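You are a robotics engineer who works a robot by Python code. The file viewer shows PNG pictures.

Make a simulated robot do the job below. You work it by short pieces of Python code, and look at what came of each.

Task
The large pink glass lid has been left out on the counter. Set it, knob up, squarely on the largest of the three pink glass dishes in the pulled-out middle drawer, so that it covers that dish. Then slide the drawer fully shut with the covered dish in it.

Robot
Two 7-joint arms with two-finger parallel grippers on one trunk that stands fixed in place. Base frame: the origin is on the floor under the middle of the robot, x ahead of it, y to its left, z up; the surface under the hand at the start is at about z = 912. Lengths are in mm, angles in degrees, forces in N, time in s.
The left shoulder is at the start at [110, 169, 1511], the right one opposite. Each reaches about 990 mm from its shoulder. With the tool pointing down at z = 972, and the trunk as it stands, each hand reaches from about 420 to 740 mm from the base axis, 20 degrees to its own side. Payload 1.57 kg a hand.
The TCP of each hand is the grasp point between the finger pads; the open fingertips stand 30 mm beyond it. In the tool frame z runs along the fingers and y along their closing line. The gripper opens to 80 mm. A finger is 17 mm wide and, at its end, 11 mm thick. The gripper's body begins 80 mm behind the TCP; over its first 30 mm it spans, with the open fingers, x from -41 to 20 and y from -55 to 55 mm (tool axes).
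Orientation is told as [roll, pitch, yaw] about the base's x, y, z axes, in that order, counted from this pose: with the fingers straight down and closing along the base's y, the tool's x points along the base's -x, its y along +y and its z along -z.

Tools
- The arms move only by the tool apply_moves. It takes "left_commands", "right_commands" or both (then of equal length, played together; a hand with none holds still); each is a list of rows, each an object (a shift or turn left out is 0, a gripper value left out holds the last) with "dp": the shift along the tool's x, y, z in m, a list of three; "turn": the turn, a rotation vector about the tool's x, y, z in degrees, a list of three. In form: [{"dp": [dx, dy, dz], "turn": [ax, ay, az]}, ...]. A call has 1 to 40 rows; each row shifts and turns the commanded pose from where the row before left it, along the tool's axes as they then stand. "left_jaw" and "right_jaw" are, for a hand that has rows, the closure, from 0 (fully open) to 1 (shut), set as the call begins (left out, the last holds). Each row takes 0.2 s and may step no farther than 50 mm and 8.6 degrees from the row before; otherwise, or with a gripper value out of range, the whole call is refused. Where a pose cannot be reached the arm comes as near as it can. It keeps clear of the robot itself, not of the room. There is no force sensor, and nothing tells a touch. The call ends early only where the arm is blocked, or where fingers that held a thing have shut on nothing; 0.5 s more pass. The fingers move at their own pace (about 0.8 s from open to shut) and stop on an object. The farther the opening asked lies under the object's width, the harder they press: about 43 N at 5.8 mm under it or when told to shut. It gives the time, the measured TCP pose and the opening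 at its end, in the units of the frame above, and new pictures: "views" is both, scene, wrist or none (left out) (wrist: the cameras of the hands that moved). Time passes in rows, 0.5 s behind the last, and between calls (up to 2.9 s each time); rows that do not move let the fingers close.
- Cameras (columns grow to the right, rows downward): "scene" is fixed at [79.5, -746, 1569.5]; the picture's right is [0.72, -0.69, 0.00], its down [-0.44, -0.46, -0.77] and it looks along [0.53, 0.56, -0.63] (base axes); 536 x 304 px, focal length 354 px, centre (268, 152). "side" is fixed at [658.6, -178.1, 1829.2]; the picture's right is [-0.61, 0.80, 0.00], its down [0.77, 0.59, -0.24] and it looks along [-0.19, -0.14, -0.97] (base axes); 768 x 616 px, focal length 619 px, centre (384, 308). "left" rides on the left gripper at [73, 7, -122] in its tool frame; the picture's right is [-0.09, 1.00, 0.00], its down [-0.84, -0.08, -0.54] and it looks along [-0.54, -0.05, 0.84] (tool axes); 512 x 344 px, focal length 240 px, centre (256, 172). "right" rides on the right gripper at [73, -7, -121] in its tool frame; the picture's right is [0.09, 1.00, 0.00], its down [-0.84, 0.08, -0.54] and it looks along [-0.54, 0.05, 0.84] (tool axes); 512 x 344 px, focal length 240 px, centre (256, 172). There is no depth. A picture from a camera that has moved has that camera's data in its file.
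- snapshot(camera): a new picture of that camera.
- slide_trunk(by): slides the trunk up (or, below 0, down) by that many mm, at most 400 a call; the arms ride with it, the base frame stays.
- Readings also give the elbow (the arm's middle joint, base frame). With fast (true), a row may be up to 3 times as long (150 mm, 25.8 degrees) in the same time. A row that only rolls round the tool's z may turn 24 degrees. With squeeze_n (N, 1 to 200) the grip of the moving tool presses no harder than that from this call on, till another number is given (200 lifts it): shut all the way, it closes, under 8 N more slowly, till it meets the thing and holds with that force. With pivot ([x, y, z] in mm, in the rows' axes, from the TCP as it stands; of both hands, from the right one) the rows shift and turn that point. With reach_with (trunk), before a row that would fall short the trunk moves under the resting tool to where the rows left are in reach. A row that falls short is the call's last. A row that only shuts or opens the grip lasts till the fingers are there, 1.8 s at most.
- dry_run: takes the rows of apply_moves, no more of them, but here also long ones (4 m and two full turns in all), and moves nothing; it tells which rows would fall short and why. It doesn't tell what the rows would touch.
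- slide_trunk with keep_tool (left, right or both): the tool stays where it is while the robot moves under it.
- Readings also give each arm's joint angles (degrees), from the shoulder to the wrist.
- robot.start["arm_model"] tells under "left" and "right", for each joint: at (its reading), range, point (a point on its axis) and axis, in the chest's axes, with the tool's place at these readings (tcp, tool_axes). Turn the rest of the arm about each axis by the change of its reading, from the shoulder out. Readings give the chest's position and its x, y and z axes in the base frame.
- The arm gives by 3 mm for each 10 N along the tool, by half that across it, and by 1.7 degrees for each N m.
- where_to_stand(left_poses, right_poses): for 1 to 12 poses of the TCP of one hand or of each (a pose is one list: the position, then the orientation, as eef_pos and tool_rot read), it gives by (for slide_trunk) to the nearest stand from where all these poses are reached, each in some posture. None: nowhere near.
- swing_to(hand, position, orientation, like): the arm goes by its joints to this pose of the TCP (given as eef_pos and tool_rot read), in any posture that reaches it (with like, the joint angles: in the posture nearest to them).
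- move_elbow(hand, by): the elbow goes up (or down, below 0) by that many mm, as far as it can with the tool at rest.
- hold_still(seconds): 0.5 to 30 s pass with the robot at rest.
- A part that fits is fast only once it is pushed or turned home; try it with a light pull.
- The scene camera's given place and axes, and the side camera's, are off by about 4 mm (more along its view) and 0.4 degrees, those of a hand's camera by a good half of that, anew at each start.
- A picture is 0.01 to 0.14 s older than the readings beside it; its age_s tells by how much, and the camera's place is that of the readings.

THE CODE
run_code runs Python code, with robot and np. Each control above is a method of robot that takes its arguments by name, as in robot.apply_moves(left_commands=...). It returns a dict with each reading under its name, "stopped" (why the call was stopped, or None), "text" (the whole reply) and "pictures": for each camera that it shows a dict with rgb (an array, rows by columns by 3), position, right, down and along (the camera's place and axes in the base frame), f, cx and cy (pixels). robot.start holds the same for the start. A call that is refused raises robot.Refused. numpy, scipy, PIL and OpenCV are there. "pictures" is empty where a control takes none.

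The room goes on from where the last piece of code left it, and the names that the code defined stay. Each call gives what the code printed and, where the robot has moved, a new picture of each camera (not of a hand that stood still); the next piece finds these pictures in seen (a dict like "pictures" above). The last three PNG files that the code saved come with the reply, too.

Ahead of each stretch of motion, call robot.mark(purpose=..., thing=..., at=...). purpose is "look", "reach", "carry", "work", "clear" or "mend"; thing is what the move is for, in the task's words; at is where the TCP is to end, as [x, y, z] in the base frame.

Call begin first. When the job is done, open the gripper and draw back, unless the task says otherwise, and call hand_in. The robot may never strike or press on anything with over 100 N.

Request:
begin()

```text
The code runs in /workdir/runs/start0.
time: 0.0
left_eef_pos: [594.7, -12.9, 1240.2]
left_tool_rot: [0.1, 0.1, 0.0]
left_width: 79.9
left_joint angles: [38.1, 36.9, -36.0, 6.0, 22.5, -39.5, 44.1]
left_elbow: [451.9, 119.8, 1458.4]
right_eef_pos: [497.9, -510.0, 1234.9]
right_tool_rot: [-0.1, 0.1, 0.0]
right_width: 80.0
right_joint angles: [-17.6, 36.5, 36.4, 6.1, -21.3, -39.5, -64.9]
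right_elbow: [414.9, -334.9, 1455.5]
trunk travel left (down, up): [-824.0, 66.0]
chest position: [5.1, -0.8, 1425.7]
chest axes: [[1.0, 0.0, -0.0031], [0.0, 1.0, 0.0007], [0.0031, -0.0007, 1.0]]
at 0 s; pictures: scene, right, left, side
```

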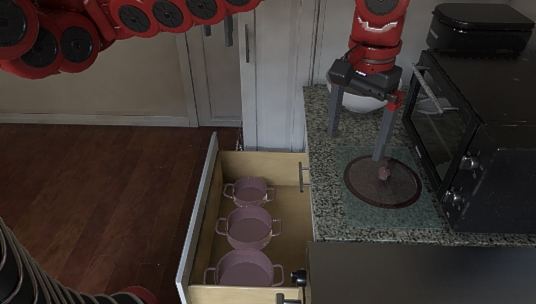

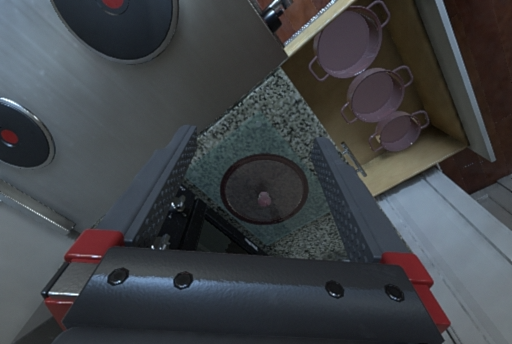

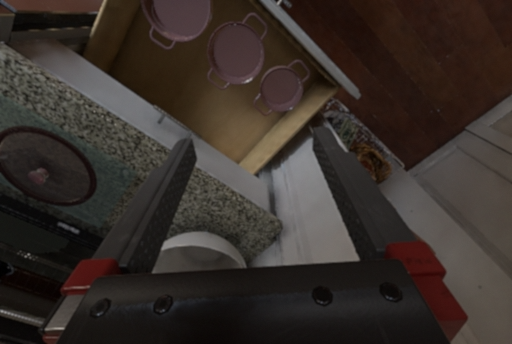

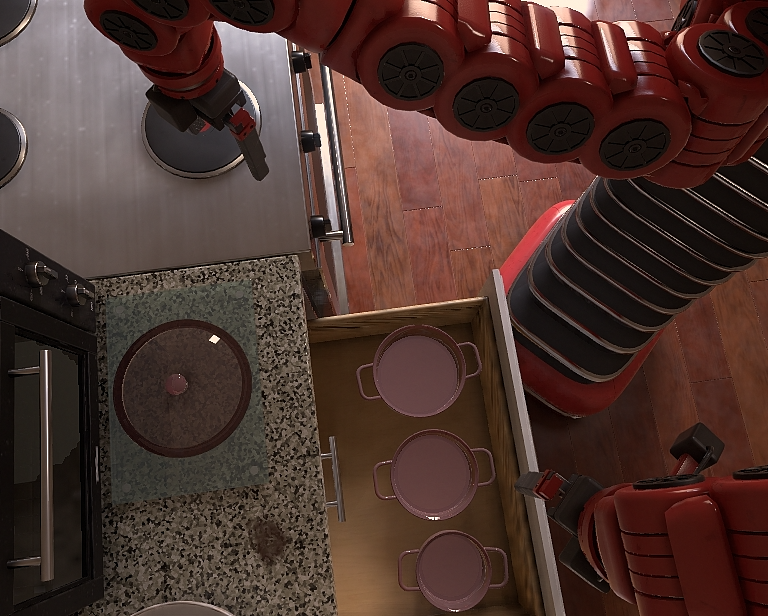

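```python
from PIL import Image
import cv2
S=robot.start
print(S.keys())
P=S['pictures']
for k,v in P.items():
    print(k,{a:(b if a!='rgb' else b.shape) for a,b in v.items()})
print(S['arm_model'])
def up(img,box,s,name,g=1.0):
    x0,y0,x1,y1=box
    im=img[y0:y1,x0:x1]
    if g!=1: im=(255*(im/255.)**g).astype(np.uint8)
    im=cv2.resize(im,None,fx=s,fy=s,interpolation=cv2.INTER_CUBIC)
    Image.fromarray(im).save(name)
up(P['scene']['rgb'],(150,0,536,304),4,'a.png',0.7)
up(P['side']['rgb'],(80,250,580,616),3,'b.png',0.7)
up(P['right']['rgb'],(170,0,512,260),4,'c.png',0.7)
```

```text
dict_keys(['stopped', 'text', 'time', 'left_eef_pos', 'left_tool_rot', 'left_width', 'left_joint angles', 'left_elbow', 'right_eef_pos', 'right_tool_rot', 'right_width', 'right_joint angles', 'right_elbow', 'trunk travel left (down, up)', 'chest position', 'chest axes', 'pictures', 'arm_model'])
scene {'position': array([  79.5, -746. , 1569.5]), 'right': array([ 0.7228, -0.6911,  0.    ]), 'down': array([-0.4385, -0.4586, -0.7729]), 'along': array([ 0.5341,  0.5587, -0.6345]), 'f': 354.1, 'cx': 268.0, 'cy': 152.0, 'age_s': 0.123, 'rgb': (304, 536, 3)}
right {'position': array([ 425.2, -518.2, 1356.2]), 'right': array([-9.160e-02,  9.958e-01,  7.000e-04]), 'down': array([0.8376, 0.0767, 0.5409]), 'along': array([ 0.5386,  0.0501, -0.8411]), 'f': 240.5, 'cx': 256.0, 'cy': 172.0, 'age_s': 0.126, 'rgb': (344, 512, 3)}
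left {'position': array([ 520.7,   -6. , 1361.4]), 'right': array([0.0929, 0.9957, 0.0018]), 'down': array([ 0.8374, -0.079 ,  0.5409]), 'along': array([ 0.5387, -0.0488, -0.8411]), 'f': 240.5, 'cx': 256.0, 'cy': 172.0, 'age_s': 0.122, 'rgb': (344, 512, 3)}
side {'position': array([ 658.6, -178.1, 1829.2]), 'right': array([-0.6056,  0.7957,  0.    ]), 'down': array([ 0.7731,  0.5884, -0.2366]), 'along': array([-0.1883, -0.1433, -0.9716]), 'f': 619.4, 'cx': 384.0, 'cy': 308.0, 'age_s': 0.108, 'rgb': (616, 768, 3)}
{'left': {'at': [38.07, 36.9, -36.05, 6.0, 22.46, -39.53, 44.1], 'range': [[-141.0, 141.0], [-24.0, 37.0], [-36.0, 36.0], [-17.0, 37.0], [-164.0, 164.0], [-39.0, 39.0], [-172.0, 172.0]], 'point': [[105.3, 170.5, 85.8], [176.5, 225.8, -61.2], [274.0, 259.2, -24.1], [447.5, 122.3, 34.6], [483.7, 87.1, 62.3], [585.2, -11.0, 33.7], [585.5, -11.1, -26.3]], 'axis': [[-0.0031, 0.0007, 1.0], [1.85, -2.3617, 0.0075], [-0.5624, -0.4346, 1.8695], [-2.0404, -3.1648, -1.3495], [-0.6283, 0.6106, -0.482], [-2.0875, -2.1546, -0.0085], [-0.0048, 0.0007, 1.0]], 'slides': [False, False, False, False, False, False, False], 'tcp': [586.2, -11.2, -181.3], 'tool_axes': [[-1.0, -0.0001, -0.0048], [-0.0001, 1.0, -0.0007], [0.0048, -0.0007, -1.0]]}, 'right': {'at': [-17.56, 36.54, 36.43, 6.06, -21.31, -39.48, -64.86], 'range': [[-141.0, 141.0], [-24.0, 37.0], [-36.0, 36.0], [-17.0, 37.0], [-164.0, 164.0], [-39.0, 39.0], [-172.0, 172.0]], 'point': [[105.3, -168.2, 86.0], [191.0, -141.4, -61.7], [294.5, -144.4, -26.5], [407.6, -334.9, 30.4], [429.0, -380.7, 57.9], [489.0, -508.5, 28.8], [489.3, -508.5, -31.2]], 'axis': [[0.0031, -0.0007, -1.0], [0.905, -2.8602, 0.005], [0.6462, 0.2012, -1.882], [-3.0732, -2.2107, -1.2915], [0.3711, -0.7956, 0.4788], [-2.7159, -1.2743, -0.0126], [0.005, -0.0008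, -1.0]], 'slides': [False, False, False, False, False, False, False], 'tcp': [490.1, -508.6, -186.2], 'tool_axes': [[-1.0, 0.0, -0.005], [0.0, 1.0, -0.0008], [0.005, -0.0008, -1.0]]}}
at 0 s; pictures: a.png, b.png, c.png
```

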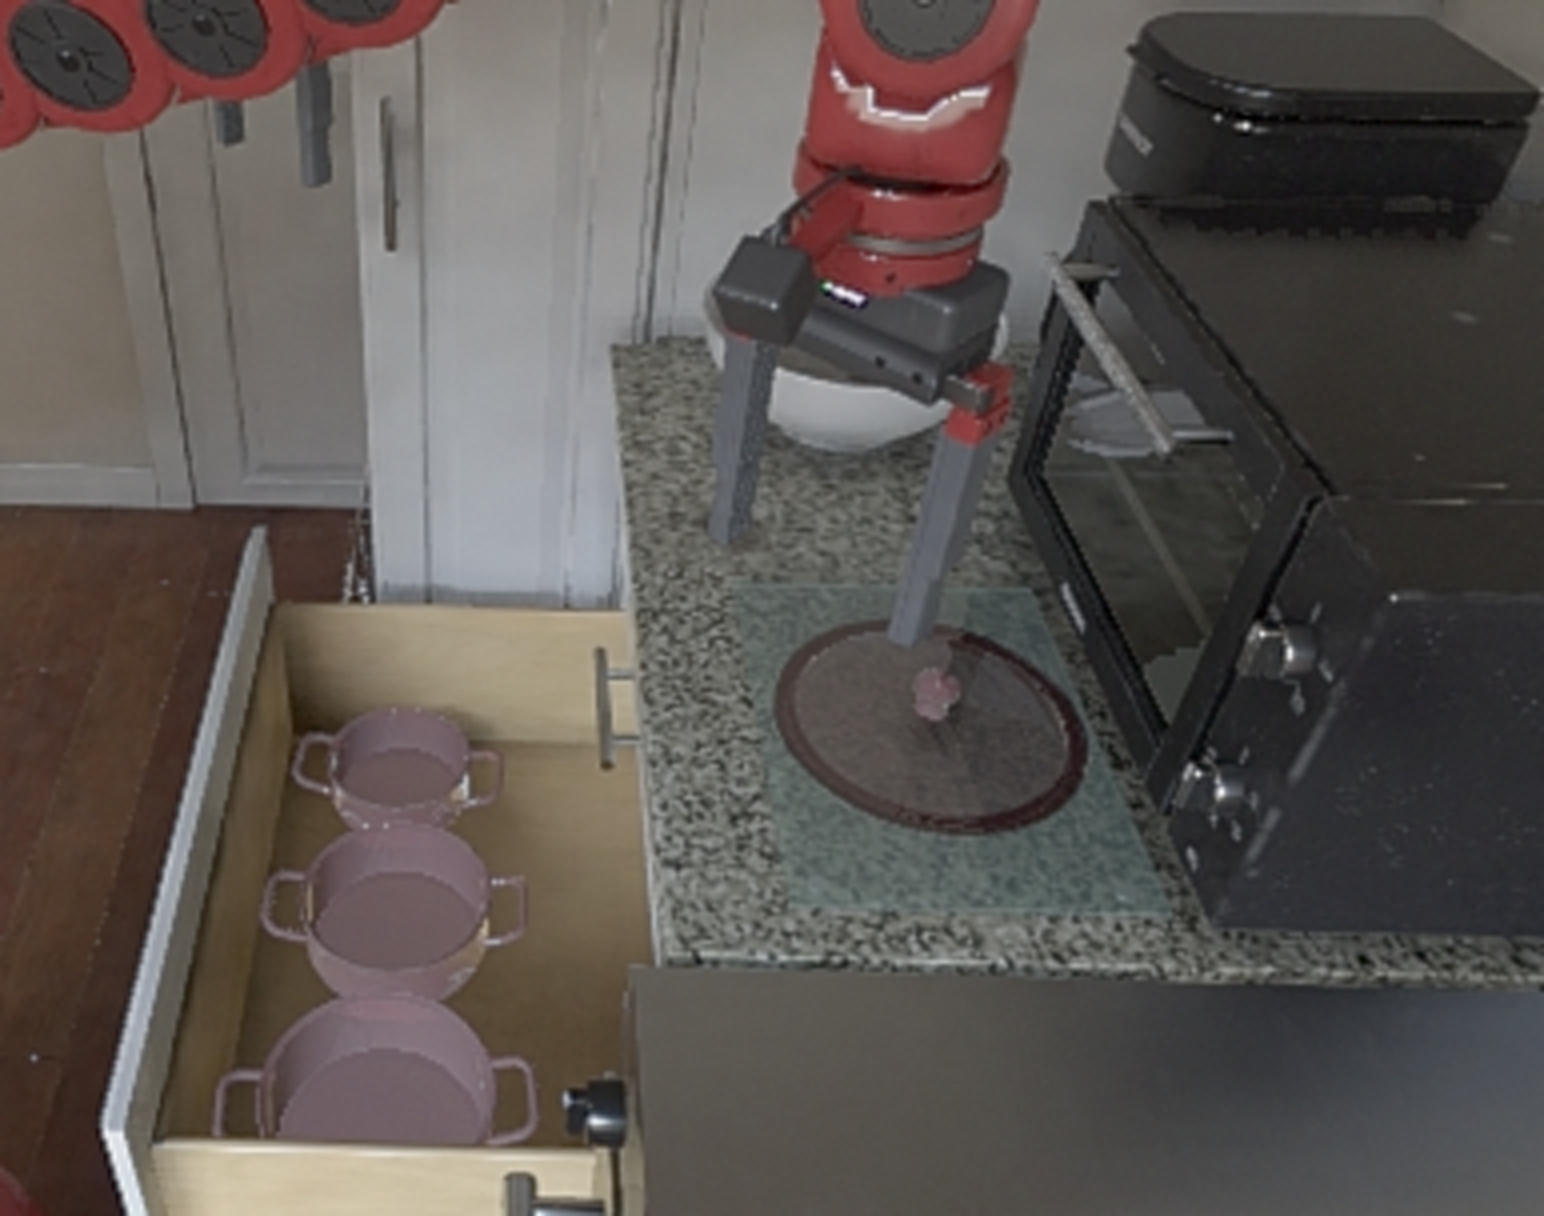

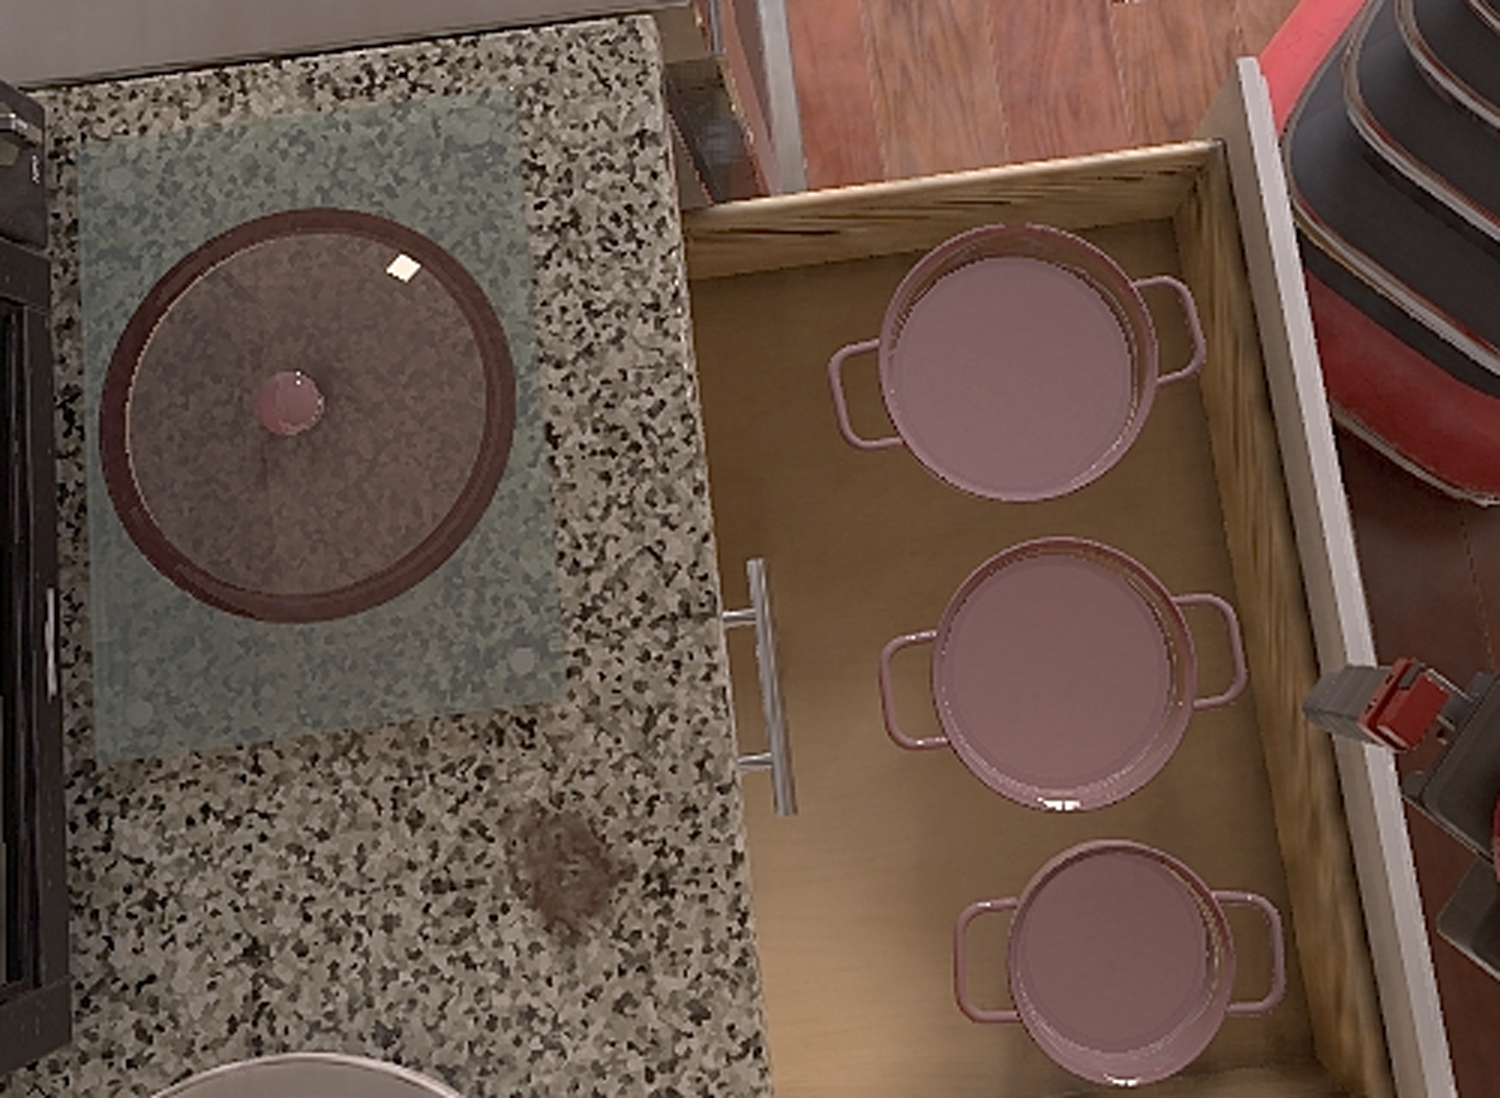

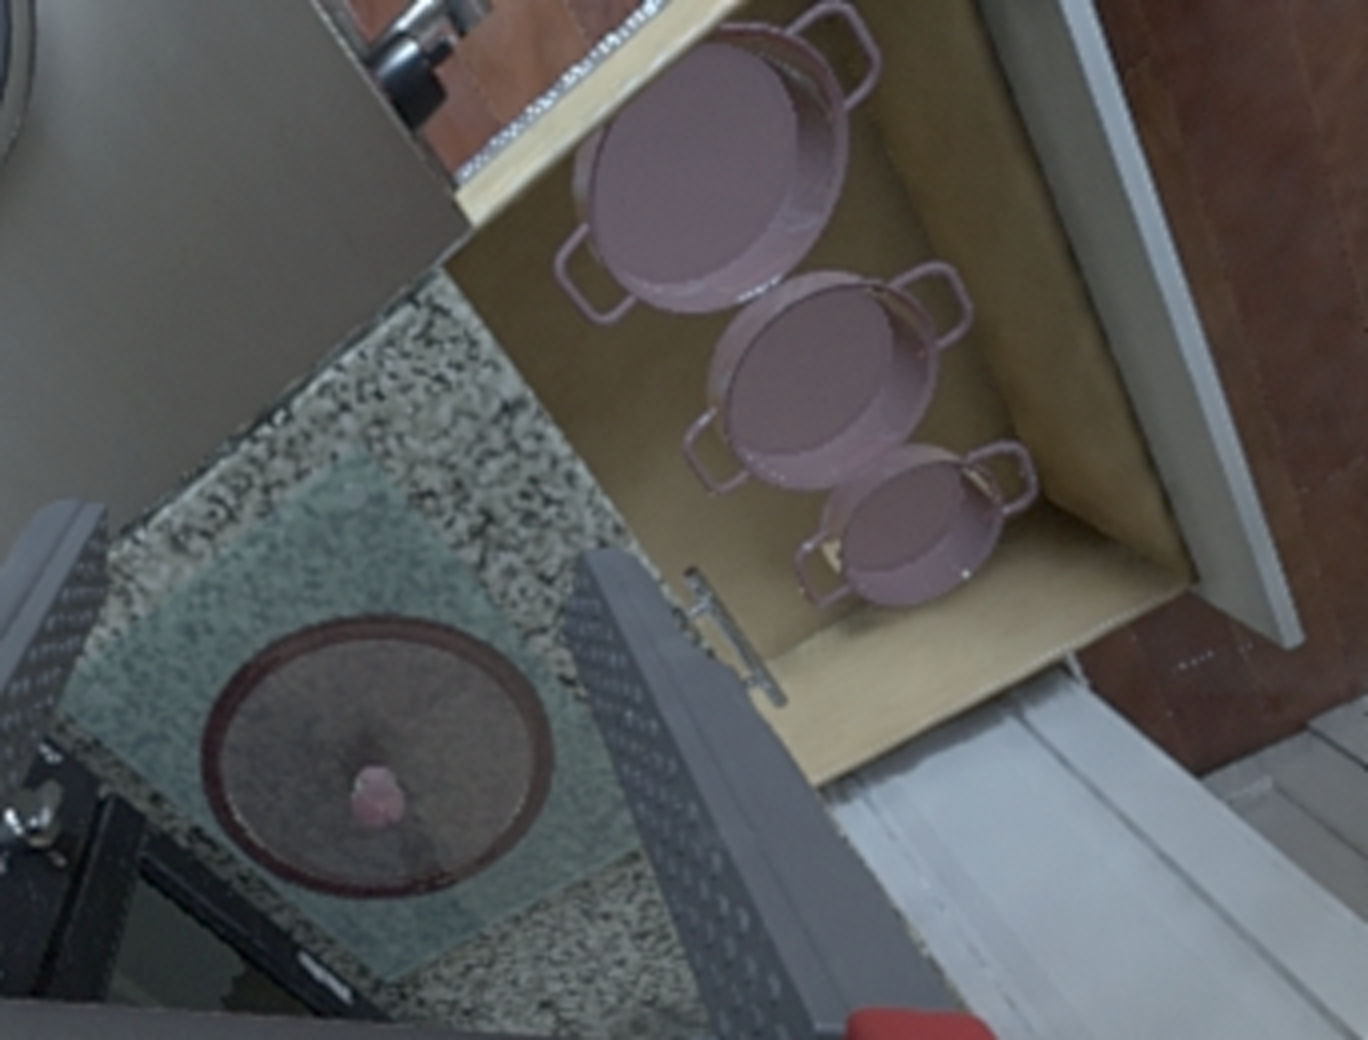

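```python
def ray(c,u,v):
    d=c['along']+c['right']*(u-c['cx'])/c['f']+c['down']*(v-c['cy'])/c['f']
    return np.array(c['position'],float),d/np.linalg.norm(d)
def proj(c,p):
    p=np.asarray(p,float); q=p-c['position']
    z=q@c['along']
    return np.stack([c['cx']+c['f']*(q@c['right'])/z,c['cy']+c['f']*(q@c['down'])/z],-1)
def onz(c,u,v,z):
    o,d=ray(c,u,v); return o+d*(z-o[2])/d[2]
def tri(obs):
    A=np.zeros((3,3));b=np.zeros(3)
    for c,u,v in obs:
        o,d=ray(c,u,v);M=np.eye(3)-np.outer(d,d);A+=M;b+=M@o
    p=np.linalg.solve(A,b)
    return p,[np.round(proj(c,p)-[u,v],1) for c,u,v in obs]
np.set_printoptions(precision=1,suppress=True)
sc,sd,cr,cl=P['scene'],P['side'],P['right'],P['left']
A=lambda x,y:(sc,150+x/4,y/4)
B=lambda x,y:(sd,80+x/3,250+y/3)
C=lambda x,y:(cr,170+x/4,y/4)
print('knob',tri([A(937,690),B(290,403),C(378,800),(cl,38,177)]))
print('lid c',tri([A(931,725),B(307,415),C(377,755)]))
print('front far corner',tri([A(258,530),C(1295,643),(cl,359,96)]))
print('front near corner',tri([A(115,1130),B(1247,60)]))
print('top handle end near',tri([A(607,766),B(757,560),C(690,570)]))
print('top handle end far',tri([A(600,650),B(787,813),C(783,703)]))
print('counter corner',tri([A(660,960),B(655,18),C(440,272)]))
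print('side top front near',tri([A(155,1145),B(1222,143)]))
print('side top front far',tri([A(275,604),C(1192,586)]))
up(P['left']['rgb'],(0,0,400,240),4,'a.png',0.6)
up(P['side']['rgb'],(340,300,500,440),8,'b.png',0.7)
up(P['side']['rgb'],(100,305,270,475),7,'c.png',0.7)
```

```text
knob (array([ 752.3, -470.8,  956.1]), [array([-0. ,  0.3]), array([ 1.7, -0.6]), array([-0.6,  0.6]), array([0.3, 0.6])])
lid c (array([ 754.8, -471.3,  920.6]), [array([-0.7,  1.1]), array([ 2.5, -0.5]), array([-1.1,  2.6])])
front far corner (array([727.4, 251.3, 711.4]), [array([-0.5,  0.4]), array([ 0.9, -0.6]), array([-0.8,  1.9])])
front near corner (array([ 256.6, -220.3,  712.8]), [array([-0.2, -0. ]), array([-0.2,  0. ])])
top handle end near (array([ 680.6, -267. ,  786. ]), [array([-0. ,  0.4]), array([ 0.7, -0.5]), array([-0.1,  0.8])])
top handle end far (array([ 775.1, -172.6,  788. ]), [array([-0.2,  0.3]), array([ 0.2, -0.3]), array([-0.1,  0.6])])
counter corner (array([ 494.2, -468.5,  913.7]), [array([1.2, 0.4]), array([ 1. , -0.4]), array([1. , 0.2])])
side top front near (array([ 286.5, -203.4,  637. ]), [array([-0.1, -0. ]), array([-0.2,  0. ])])
side top front far (array([722.4, 223.3, 633.9]), [array([0.1, 0.2]), array([0.4, 0.1])])
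at 0 s; pictures: a.png, b.png, c.png
```

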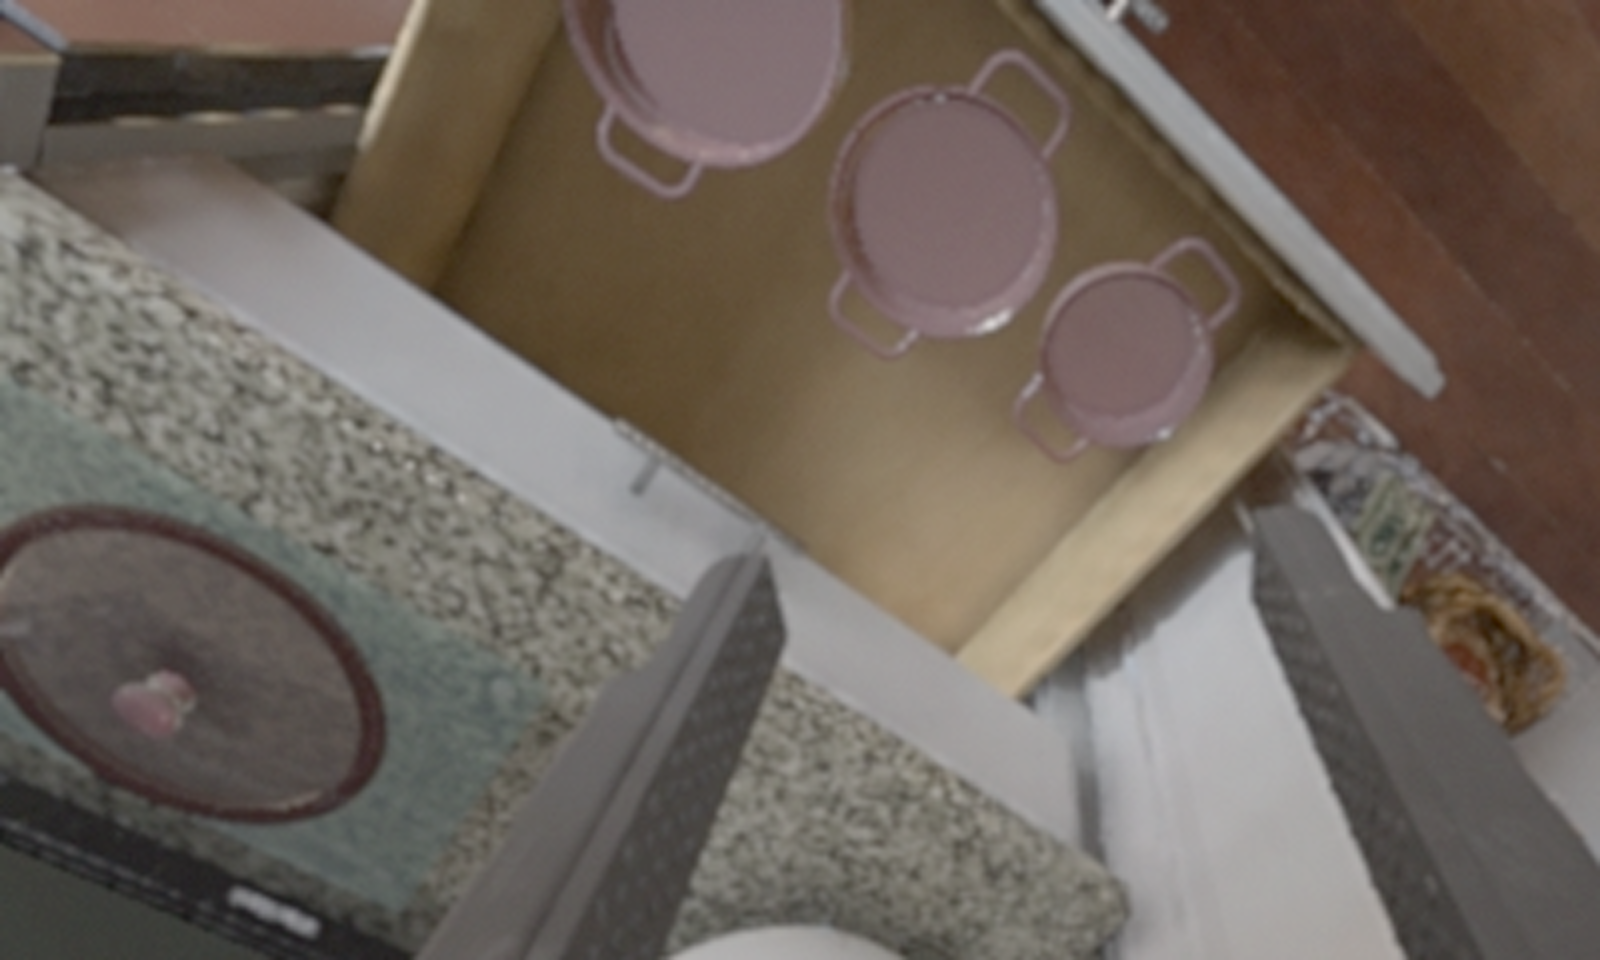

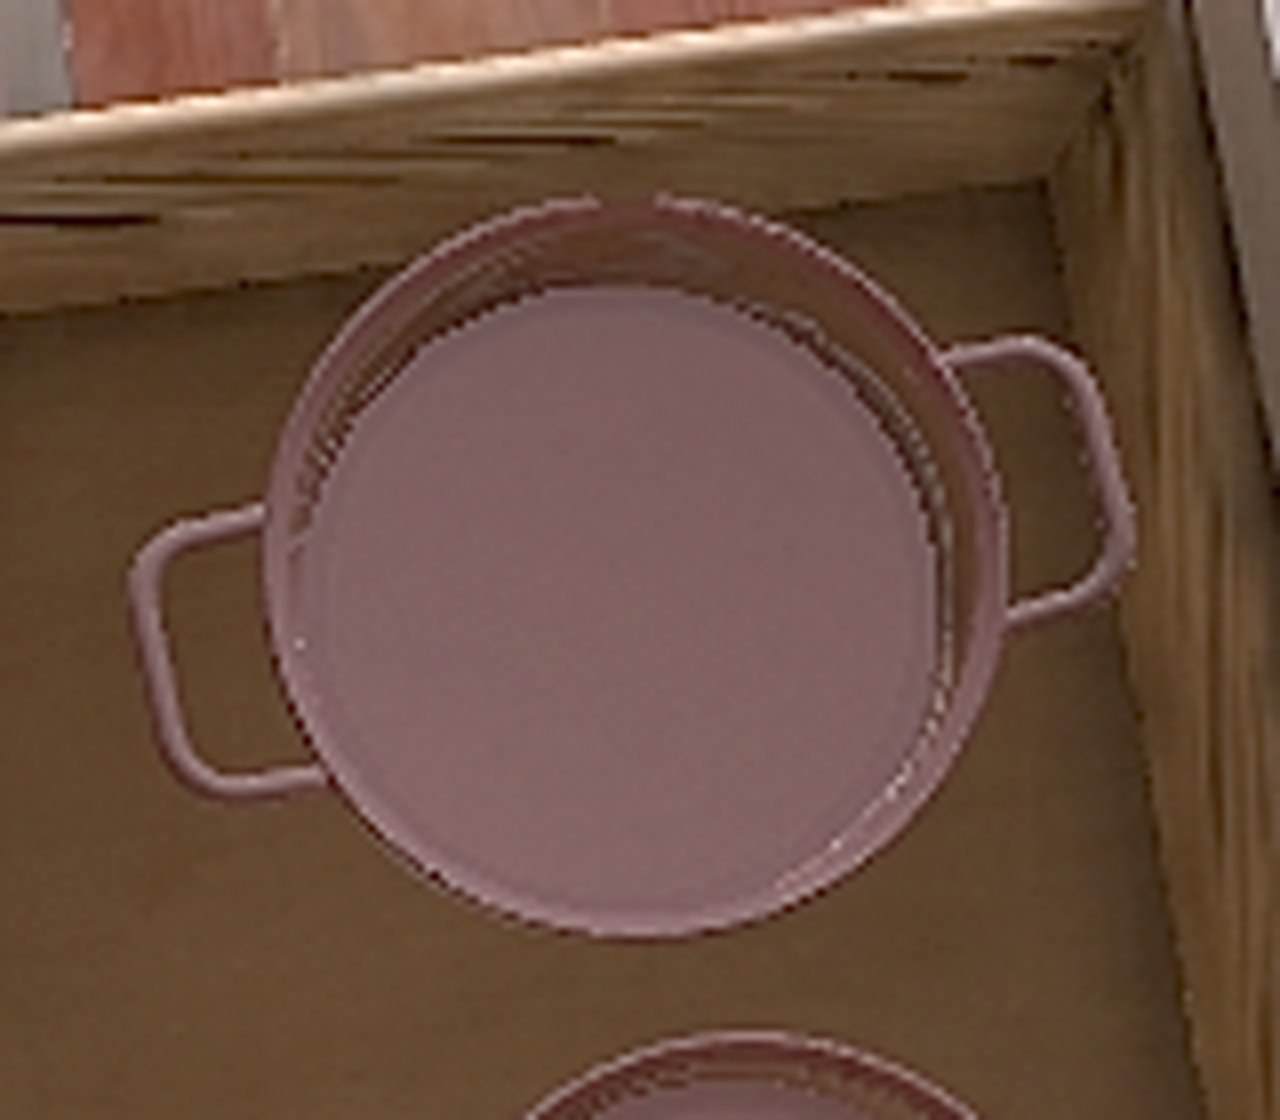

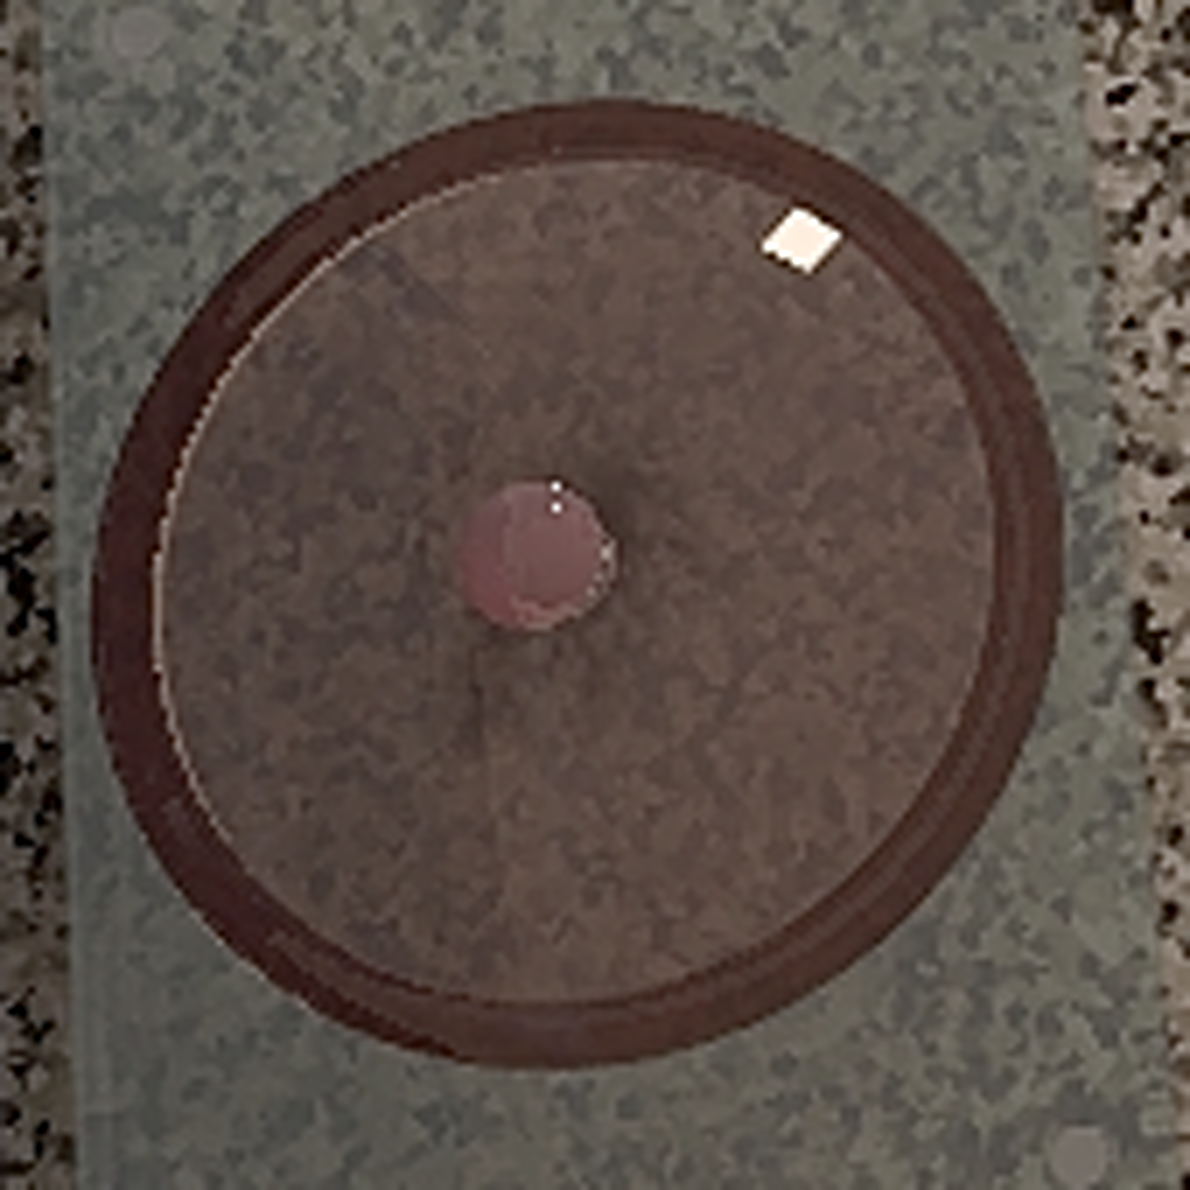

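```python
from scipy.optimize import least_squares
U=np.array([1,1,0])/2**.5; N=np.array([1,-1,0])/2**.5; Z=np.array([0,0,1.])
def K(p): p=np.asarray(p,float); return np.array([p@U,p@N,p[2]])
def W(s,n,z): return s*U+n*N+z*Z
def fitc(obs,x0,fixz=None):
    def res(x):
        z=x[2] if fixz is None else fixz
        r=[]
        for c,u,v in obs:
            p=onz(c,u,v,z); d=p[:2]-x[:2]; q=np.r_[x[:2]+d/np.linalg.norm(d)*x[3],z]
            r.append(np.sign(np.linalg.norm(d)-x[3])*np.linalg.norm(proj(c,q)-[u,v]))
        return np.array(r)
    o=least_squares(res,x0)
    return o.x,o.fun
Bd=lambda x,y:(sd,340+x/8,300+y/8)
Bl=lambda x,y:(sd,100+x/7,305+y/7)
L=lambda x,y:(cl,x/4,y/4)
dside=[Bd(*p) for p in [(630,195),(263,560),(1008,570),(645,940),(330,785),(945,365),(350,340),(900,835),(800,243),(460,895)]]
dscene=[A(*p) for p in [(375,995),(262,1090),(495,1100),(300,1022),(455,1020)]]
dright=[C(*p) for p in [(848,130),(700,313),(587,215),(750,22),(810,240),(820,55),(620,285)]]
dleft=[L(*p) for p in [(735,168),(610,107),(565,15),(820,115),(680,155)]]
print(fitc(dside+dscene+dright+dleft,[450,-200,550,100]))
print(fitc(dside+dscene,[450,-200,550,100]))
print(fitc(dside+dright,[450,-200,550,100]))
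print(fitc(dleft+dright,[450,-200,550,100]))
lside=[Bl(*p) for p in [(620,98),(92,625),(1063,545),(545,1070),(250,250),(900,900),(930,235),(215,935)]]
lscene=[A(*p) for p in [(775,705),(1088,745),(890,618),(975,834),(830,790),(1020,660)]]
lright=[C(*p) for p in [(201,760),(554,750),(385,613),(375,899)]]
lleft=[L(*p) for p in [(110,504),(387,730),(265,824),(290,580),(80,760)]]
print(fitc(lside+lscene+lright+lleft,[750,-470,920,100]))
for o in (lside,lscene,lright,lleft): print(fitc(o,[750,-470,920,100],922))
```

```text
(array([ 467.9, -228.3,  523.4,   98.1]), array([ 0.6,  0.5, -0. ,  0.2,  1. ,  0.1, -0.6,  0.2, -0.4,  0.5,  0.3,
       -0.7, -0.7,  0.6, -0.4,  0.2,  0.6, -0.1, -0.2, -0.6,  0.1,  0.2,
       -0.8,  0. ,  0.6, -0.6, -1.6]))
(array([ 468.3, -228.1,  523.1,   98.4]), array([ 0.8,  0.3, -0.1, -0.1,  0.7,  0.2, -0.6, -0.1, -0.3,  0.1,  0.2,
       -0.7, -0.8,  0.5, -0.6]))
(array([ 468.4, -228.3,  522.9,   98.5]), array([ 0.7,  0.2, -0.1, -0.2,  0.6,  0.2, -0.7, -0.1, -0.3,  0. ,  0.2,
        0.3, -0.3, -0.2, -0.7,  0.2, -0.1]))
(array([ 467.1, -228.9,  525.2,   97.4]), array([-0.3,  0. ,  0.4,  0.1, -1.3,  0.3,  1. ,  0.2, -0.3, -0.4,  0. ,
        0.6]))
(array([ 753.8, -471.9,  929.5,   99.6]), array([ 0.3,  0.9,  0.1,  0.9,  0.8, -1.7, -1. ,  1.2,  0.1, -1.1,  1.2,
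       -0.9, -0.3, -0.9, -1.9,  0.8,  1.1, -0.7,  1.5, -0.7, -1.1,  0. ,
       -0.3]))
(array([ 755.6, -475.5,  929.6,  100.7]), array([ 0.3, -0.3,  0.9,  0.7, -0.1, -1.2, -0.4,  0.1]))
(array([ 762.1, -465.9,  919.5,   99.9]), array([-0.3,  0.1,  0.8,  0.1,  0. , -0.7]))
(array([ 756.6, -468.5,  920. ,  100.3]), array([-0.2, -0.2,  0.3,  0.3]))
(array([ 755.1, -480.6,  920.2,  101.2]), array([ 0.1,  0.2, -0. , -0.3, -0.1]))
at 0 s; pictures: none, as the robot has not moved
```

```python
for nm,o in [('oven handle far',[A(1052,258),(sd,47,580)]),('oven handle near',[A(1168,447),(sd,46,350)]),
  ('oven top near corner',[A(1330,497),(sd,-20,222)]),('stove knob',[A(590,1110),(sd,320,227),C(405,80)]),
  ('top post near',[A(637,740),L(637,492)]),('top handle near',[A(607,766),B(757,560),L(617,423)]),
  ]:
    p,e=tri(o); print(nm,p,K(p),e)
print('floor corner',[K(onz(*Bd(1045,180),z)) for z in (440,450,460)])
p,e=tri([A(293,735),C(1040,497)]);print(K(p),e)
for z in (975,1030): print(robot.where_to_stand(right_poses=[[753,-471,z,0,0,-45]]))
print(robot.where_to_stand(right_poses=[[468,-228,570,0,0,-45]]))
print(robot.where_to_stand(right_poses=[[468,-228,570,0,0,-45],[753,-471,975,0,0,-45]]))
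print(robot.where_to_stand(right_poses=[[468,-228,1000,0,0,-45],[753,-471,975,0,0,-45]]))
up(P['left']['rgb'],(15,155,65,200),20,'a.png',0.6)
up(P['scene']['rgb'],(360,150,410,195),20,'b.png',0.6)
up(P['left']['rgb'],(240,0,380,110),8,'c.png',0.6)
```

```text
oven handle far [ 962.1 -379.2 1151.7] [ 412.2  948.4 1151.7] [array([-0.4,  0.1]), array([-1.1,  0. ])]
oven handle near [ 790.  -542.2 1157.2] [ 175.2  942.  1157.2] [array([ 0.8, -0.3]), array([1.8, 0.2])]
oven top near corner [ 715.8 -645.6 1218.7] [  49.7  962.7 1218.7] [array([ 9.1, -3.1]), array([16.2,  3.6])]
stove knob [ 424.4 -487.5  862.9] [-44.7 644.8 862.9] [array([2.7, 0.5]), array([ 1.1, -0.1]), array([ 2.2, -1.3])]
top post near [ 718.2 -265.5  789.7] [320.1 695.6 789.7] [array([ 0.3, -0.2]), array([ 0.1, -0.5])]
top handle near [ 679.9 -266.9  786.5] [292.  669.5 786.5] [array([-0.2,  0.4]), array([ 1. , -0.8]), array([0.1, 1.3])]
floor corner [array([ 65.2, 353.7, 440. ]), array([ 67.2, 355.4, 450. ]), array([ 69.1, 357.2, 460. ])]
[646.2 363.3 461.9] [array([0.7, 0.7]), array([1.4, 0.1])]
{'stopped': None, 'text': 'by: None', 'by': None, 'pictures': {}}
{'stopped': None, 'text': 'by: None', 'by': None, 'pictures': {}}
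{'stopped': None, 'text': 'by: -300.0', 'by': -300.0, 'pictures': {}}
{'stopped': None, 'text': 'by: None', 'by': None, 'pictures': {}}
{'stopped': None, 'text': 'by: None', 'by': None, 'pictures': {}}
at 0 s; pictures: scene, side, a.png, b.png, c.png
```

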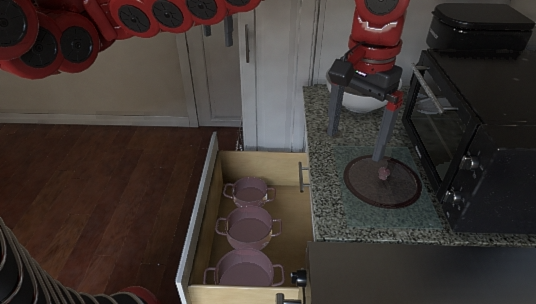

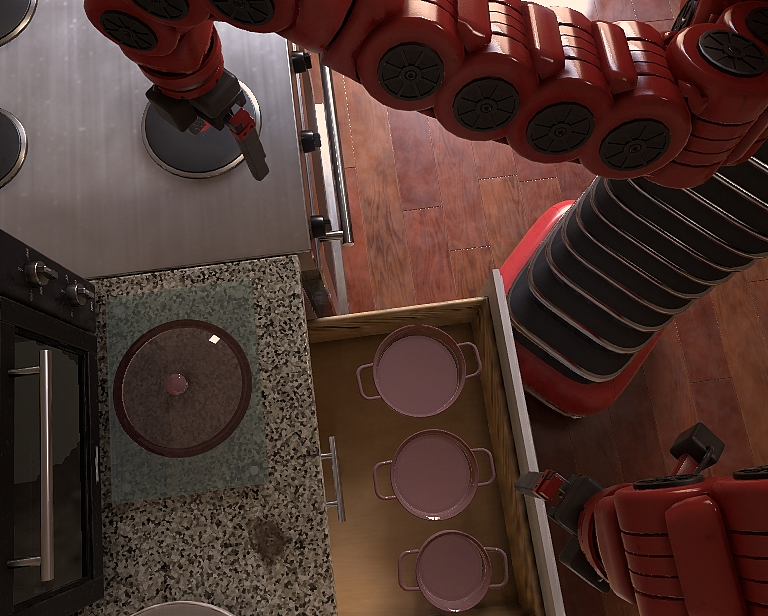

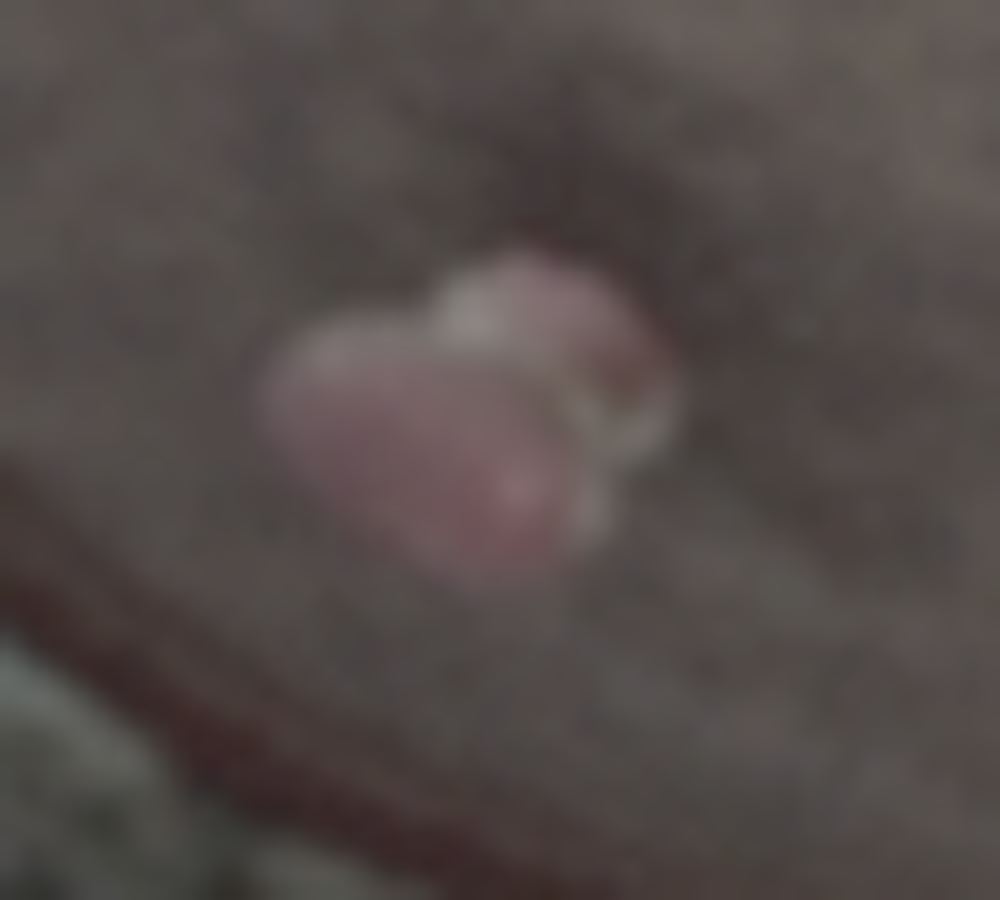

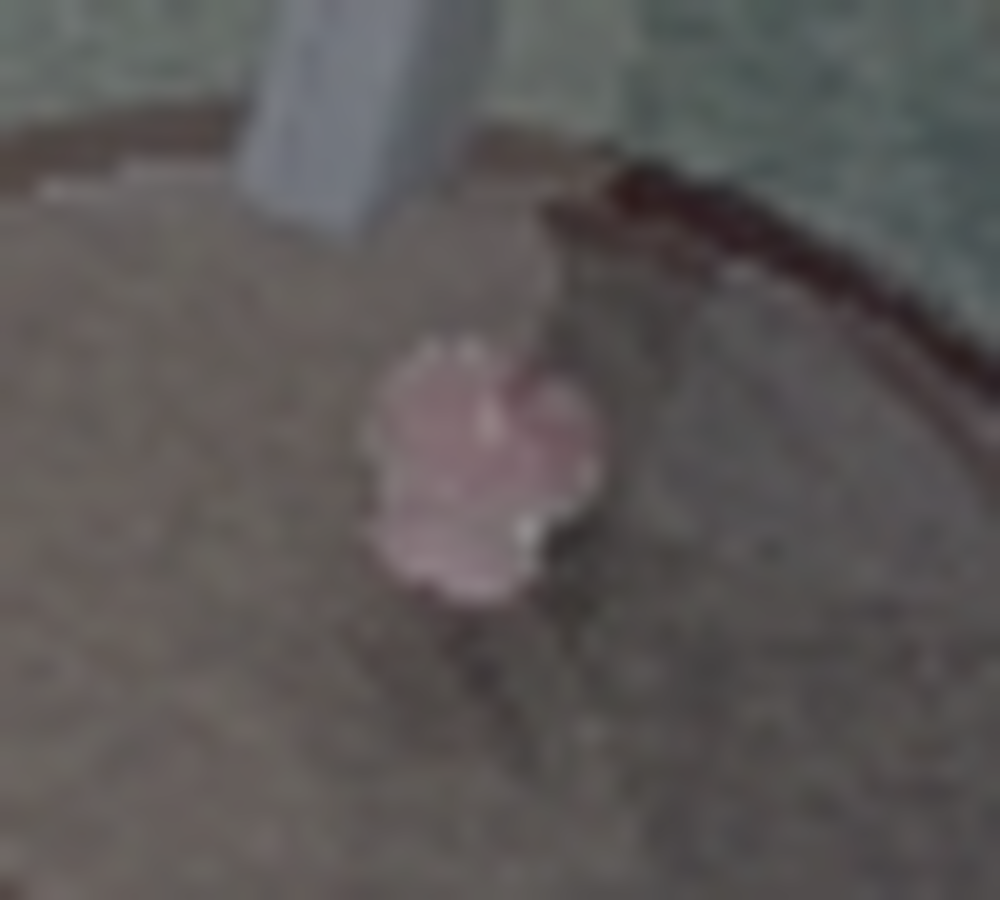

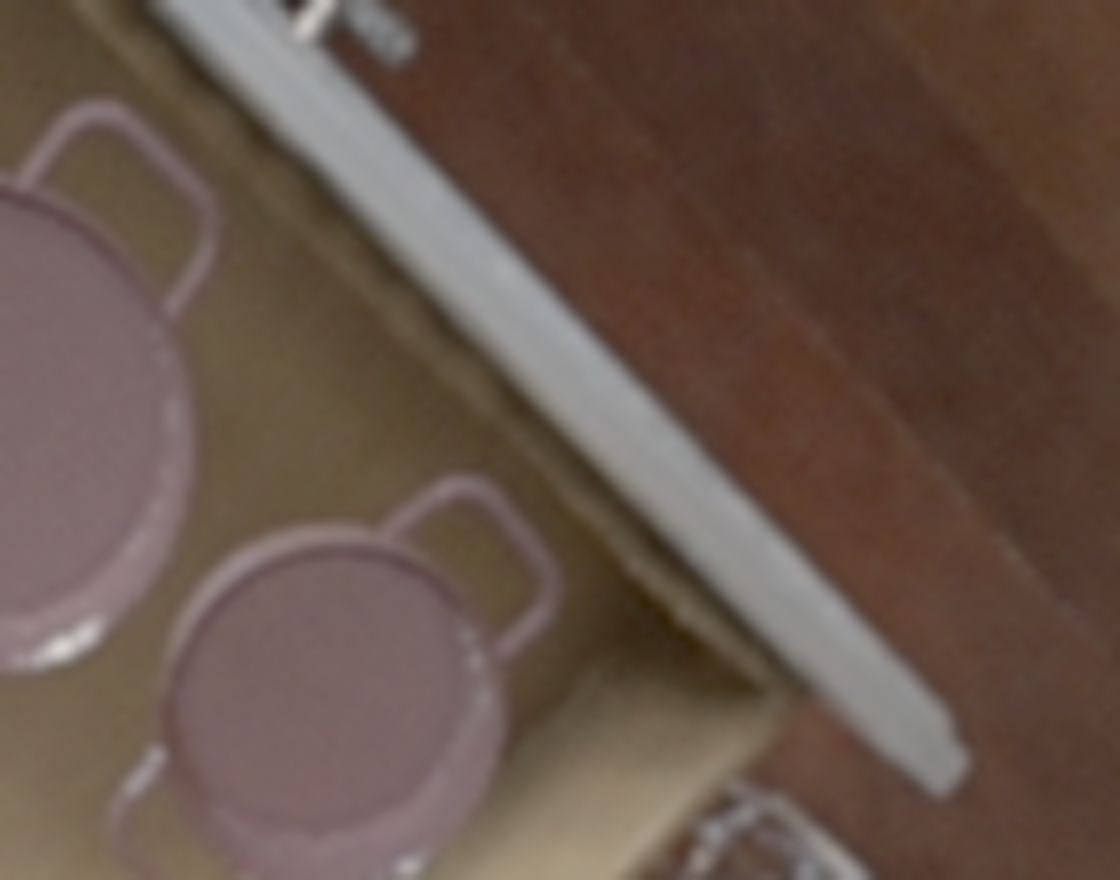

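```python
from scipy.spatial.transform import Rotation as Ro, Slerp
R0=np.diag([-1.,1,-1])
def Rof(rpy): return Ro.from_euler('xyz',rpy,degrees=True).as_matrix()@R0
def rpy(R): return Ro.from_matrix(R@R0.T).as_euler('xyz',degrees=True)
AM=S['arm_model']
ch0=np.array(S['chest position']); CA=np.array(S['chest axes']).T
def fk(h,q,dz=0):
    m=AM[h]; R=np.eye(3); t=np.zeros(3); pts=[]
    for i in range(7):
        p=np.array(m['point'][i]); a=np.array(m['axis'][i])
        pts.append(R@p+t)
        Ri=Ro.from_rotvec(a*np.radians(q[i]-m['at'][i])).as_matrix()
        t=R@(p-Ri@p)+t; R=R@Ri
    tcp=R@np.array(m['tcp'])+t; Rt=R@np.array(m['tool_axes']).T
    pts.append(tcp)
    pts=np.array(pts)@CA.T+ch0+[0,0,dz]
    return pts,CA@Rt
def ik(h,p,R,dz,q0,w=0.02):
    m=AM[h]; rg=np.array(m['range']); sc_=np.array([1,3,2,4,1,3,1])
    q0=np.clip(q0,rg[:,0]+.01,rg[:,1]-.01)
    def f(q):
        pts,Rt=fk(h,q,dz)
        return np.r_[pts[-1]-p,Ro.from_matrix(Rt@R.T).as_rotvec()*300,w*(q-q0)*sc_]
    o=least_squares(f,q0,bounds=(rg[:,0],rg[:,1]))
    return o.x,np.linalg.norm(o.fun[:6])
qr=np.array(S['right_joint angles']); ql=np.array(S['left_joint angles'])
print(fk('right',qr)[0])
knob=np.array([753,-471.3,957.])
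for tilt in (15,20,25,30,40):
  for yaw in (-25,-45,0):
    R=Rof([0,-tilt,yaw]); p=knob-R[:,2]*15
    r=robot.where_to_stand(right_poses=[list(p)+[0,-tilt,yaw]])
    print(tilt,yaw,p,r['by'],[ (dz,round(ik('right',p,R,dz,qr)[1])) for dz in (0,-100,-200,-300)])
```

```text
[[ 110.7 -169.1 1511.3]
 [ 195.9 -142.1 1363.3]
 [ 299.6 -145.  1398. ]
 [ 413.3 -335.3 1454.4]
 [ 434.8 -381.  1481.9]
 [ 494.8 -508.9 1452.9]
 [ 494.9 -508.9 1392.9]
 [ 495.1 -509.3 1237.9]]
15 -25 [ 749.5 -469.7  971.5] None [(0, 56), (-100, 34), (-200, 29), (-300, 38)]
15 -45 [ 750.3 -468.6  971.5] None [(0, 58), (-100, 37), (-200, 32), (-300, 41)]
15 0 [ 749.1 -471.3  971.5] None [(0, 61), (-100, 40), (-200, 34), (-300, 43)]
20 -25 [ 748.4 -469.1  971.1] -200.0 [(0, 42), (-100, 19), (-200, 13), (-300, 22)]
20 -45 [ 749.4 -467.7  971.1] None [(0, 46), (-100, 24), (-200, 17), (-300, 26)]
20 0 [ 747.9 -471.3  971.1] None [(0, 49), (-100, 27), (-200, 20), (-300, 29)]
25 -25 [ 747.3 -468.6  970.6] -300.0 [(0, 30), (-100, 5), (-200, 0), (-300, 6)]
25 -45 [ 748.5 -466.8  970.6] -300.0 [(0, 35), (-100, 11), (-200, 3), (-300, 11)]
25 0 [ 746.7 -471.3  970.6] -300.0 [(0, 39), (-100, 15), (-200, 7), (-300, 15)]
30 -25 [ 746.2 -468.1  970. ] -200.0 [(0, 18), (-100, 0), (-200, 0), (-300, 0)]
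30 -45 [ 747.7 -466.   970. ] -300.0 [(0, 25), (-100, 0), (-200, 0), (-300, 0)]
30 0 [ 745.5 -471.3  970. ] -300.0 [(0, 30), (-100, 4), (-200, 0), (-300, 1)]
40 -25 [ 744.3 -467.2  968.5] -200.0 [(0, 0), (-100, 0), (-200, 0), (-300, 0)]
40 -45 [ 746.2 -464.5  968.5] -200.0 [(0, 10), (-100, 0), (-200, 0), (-300, 0)]
40 0 [ 743.4 -471.3  968.5] -200.0 [(0, 17), (-100, 0), (-200, 0), (-300, 0)]
at 0 s; pictures: scene, side
```

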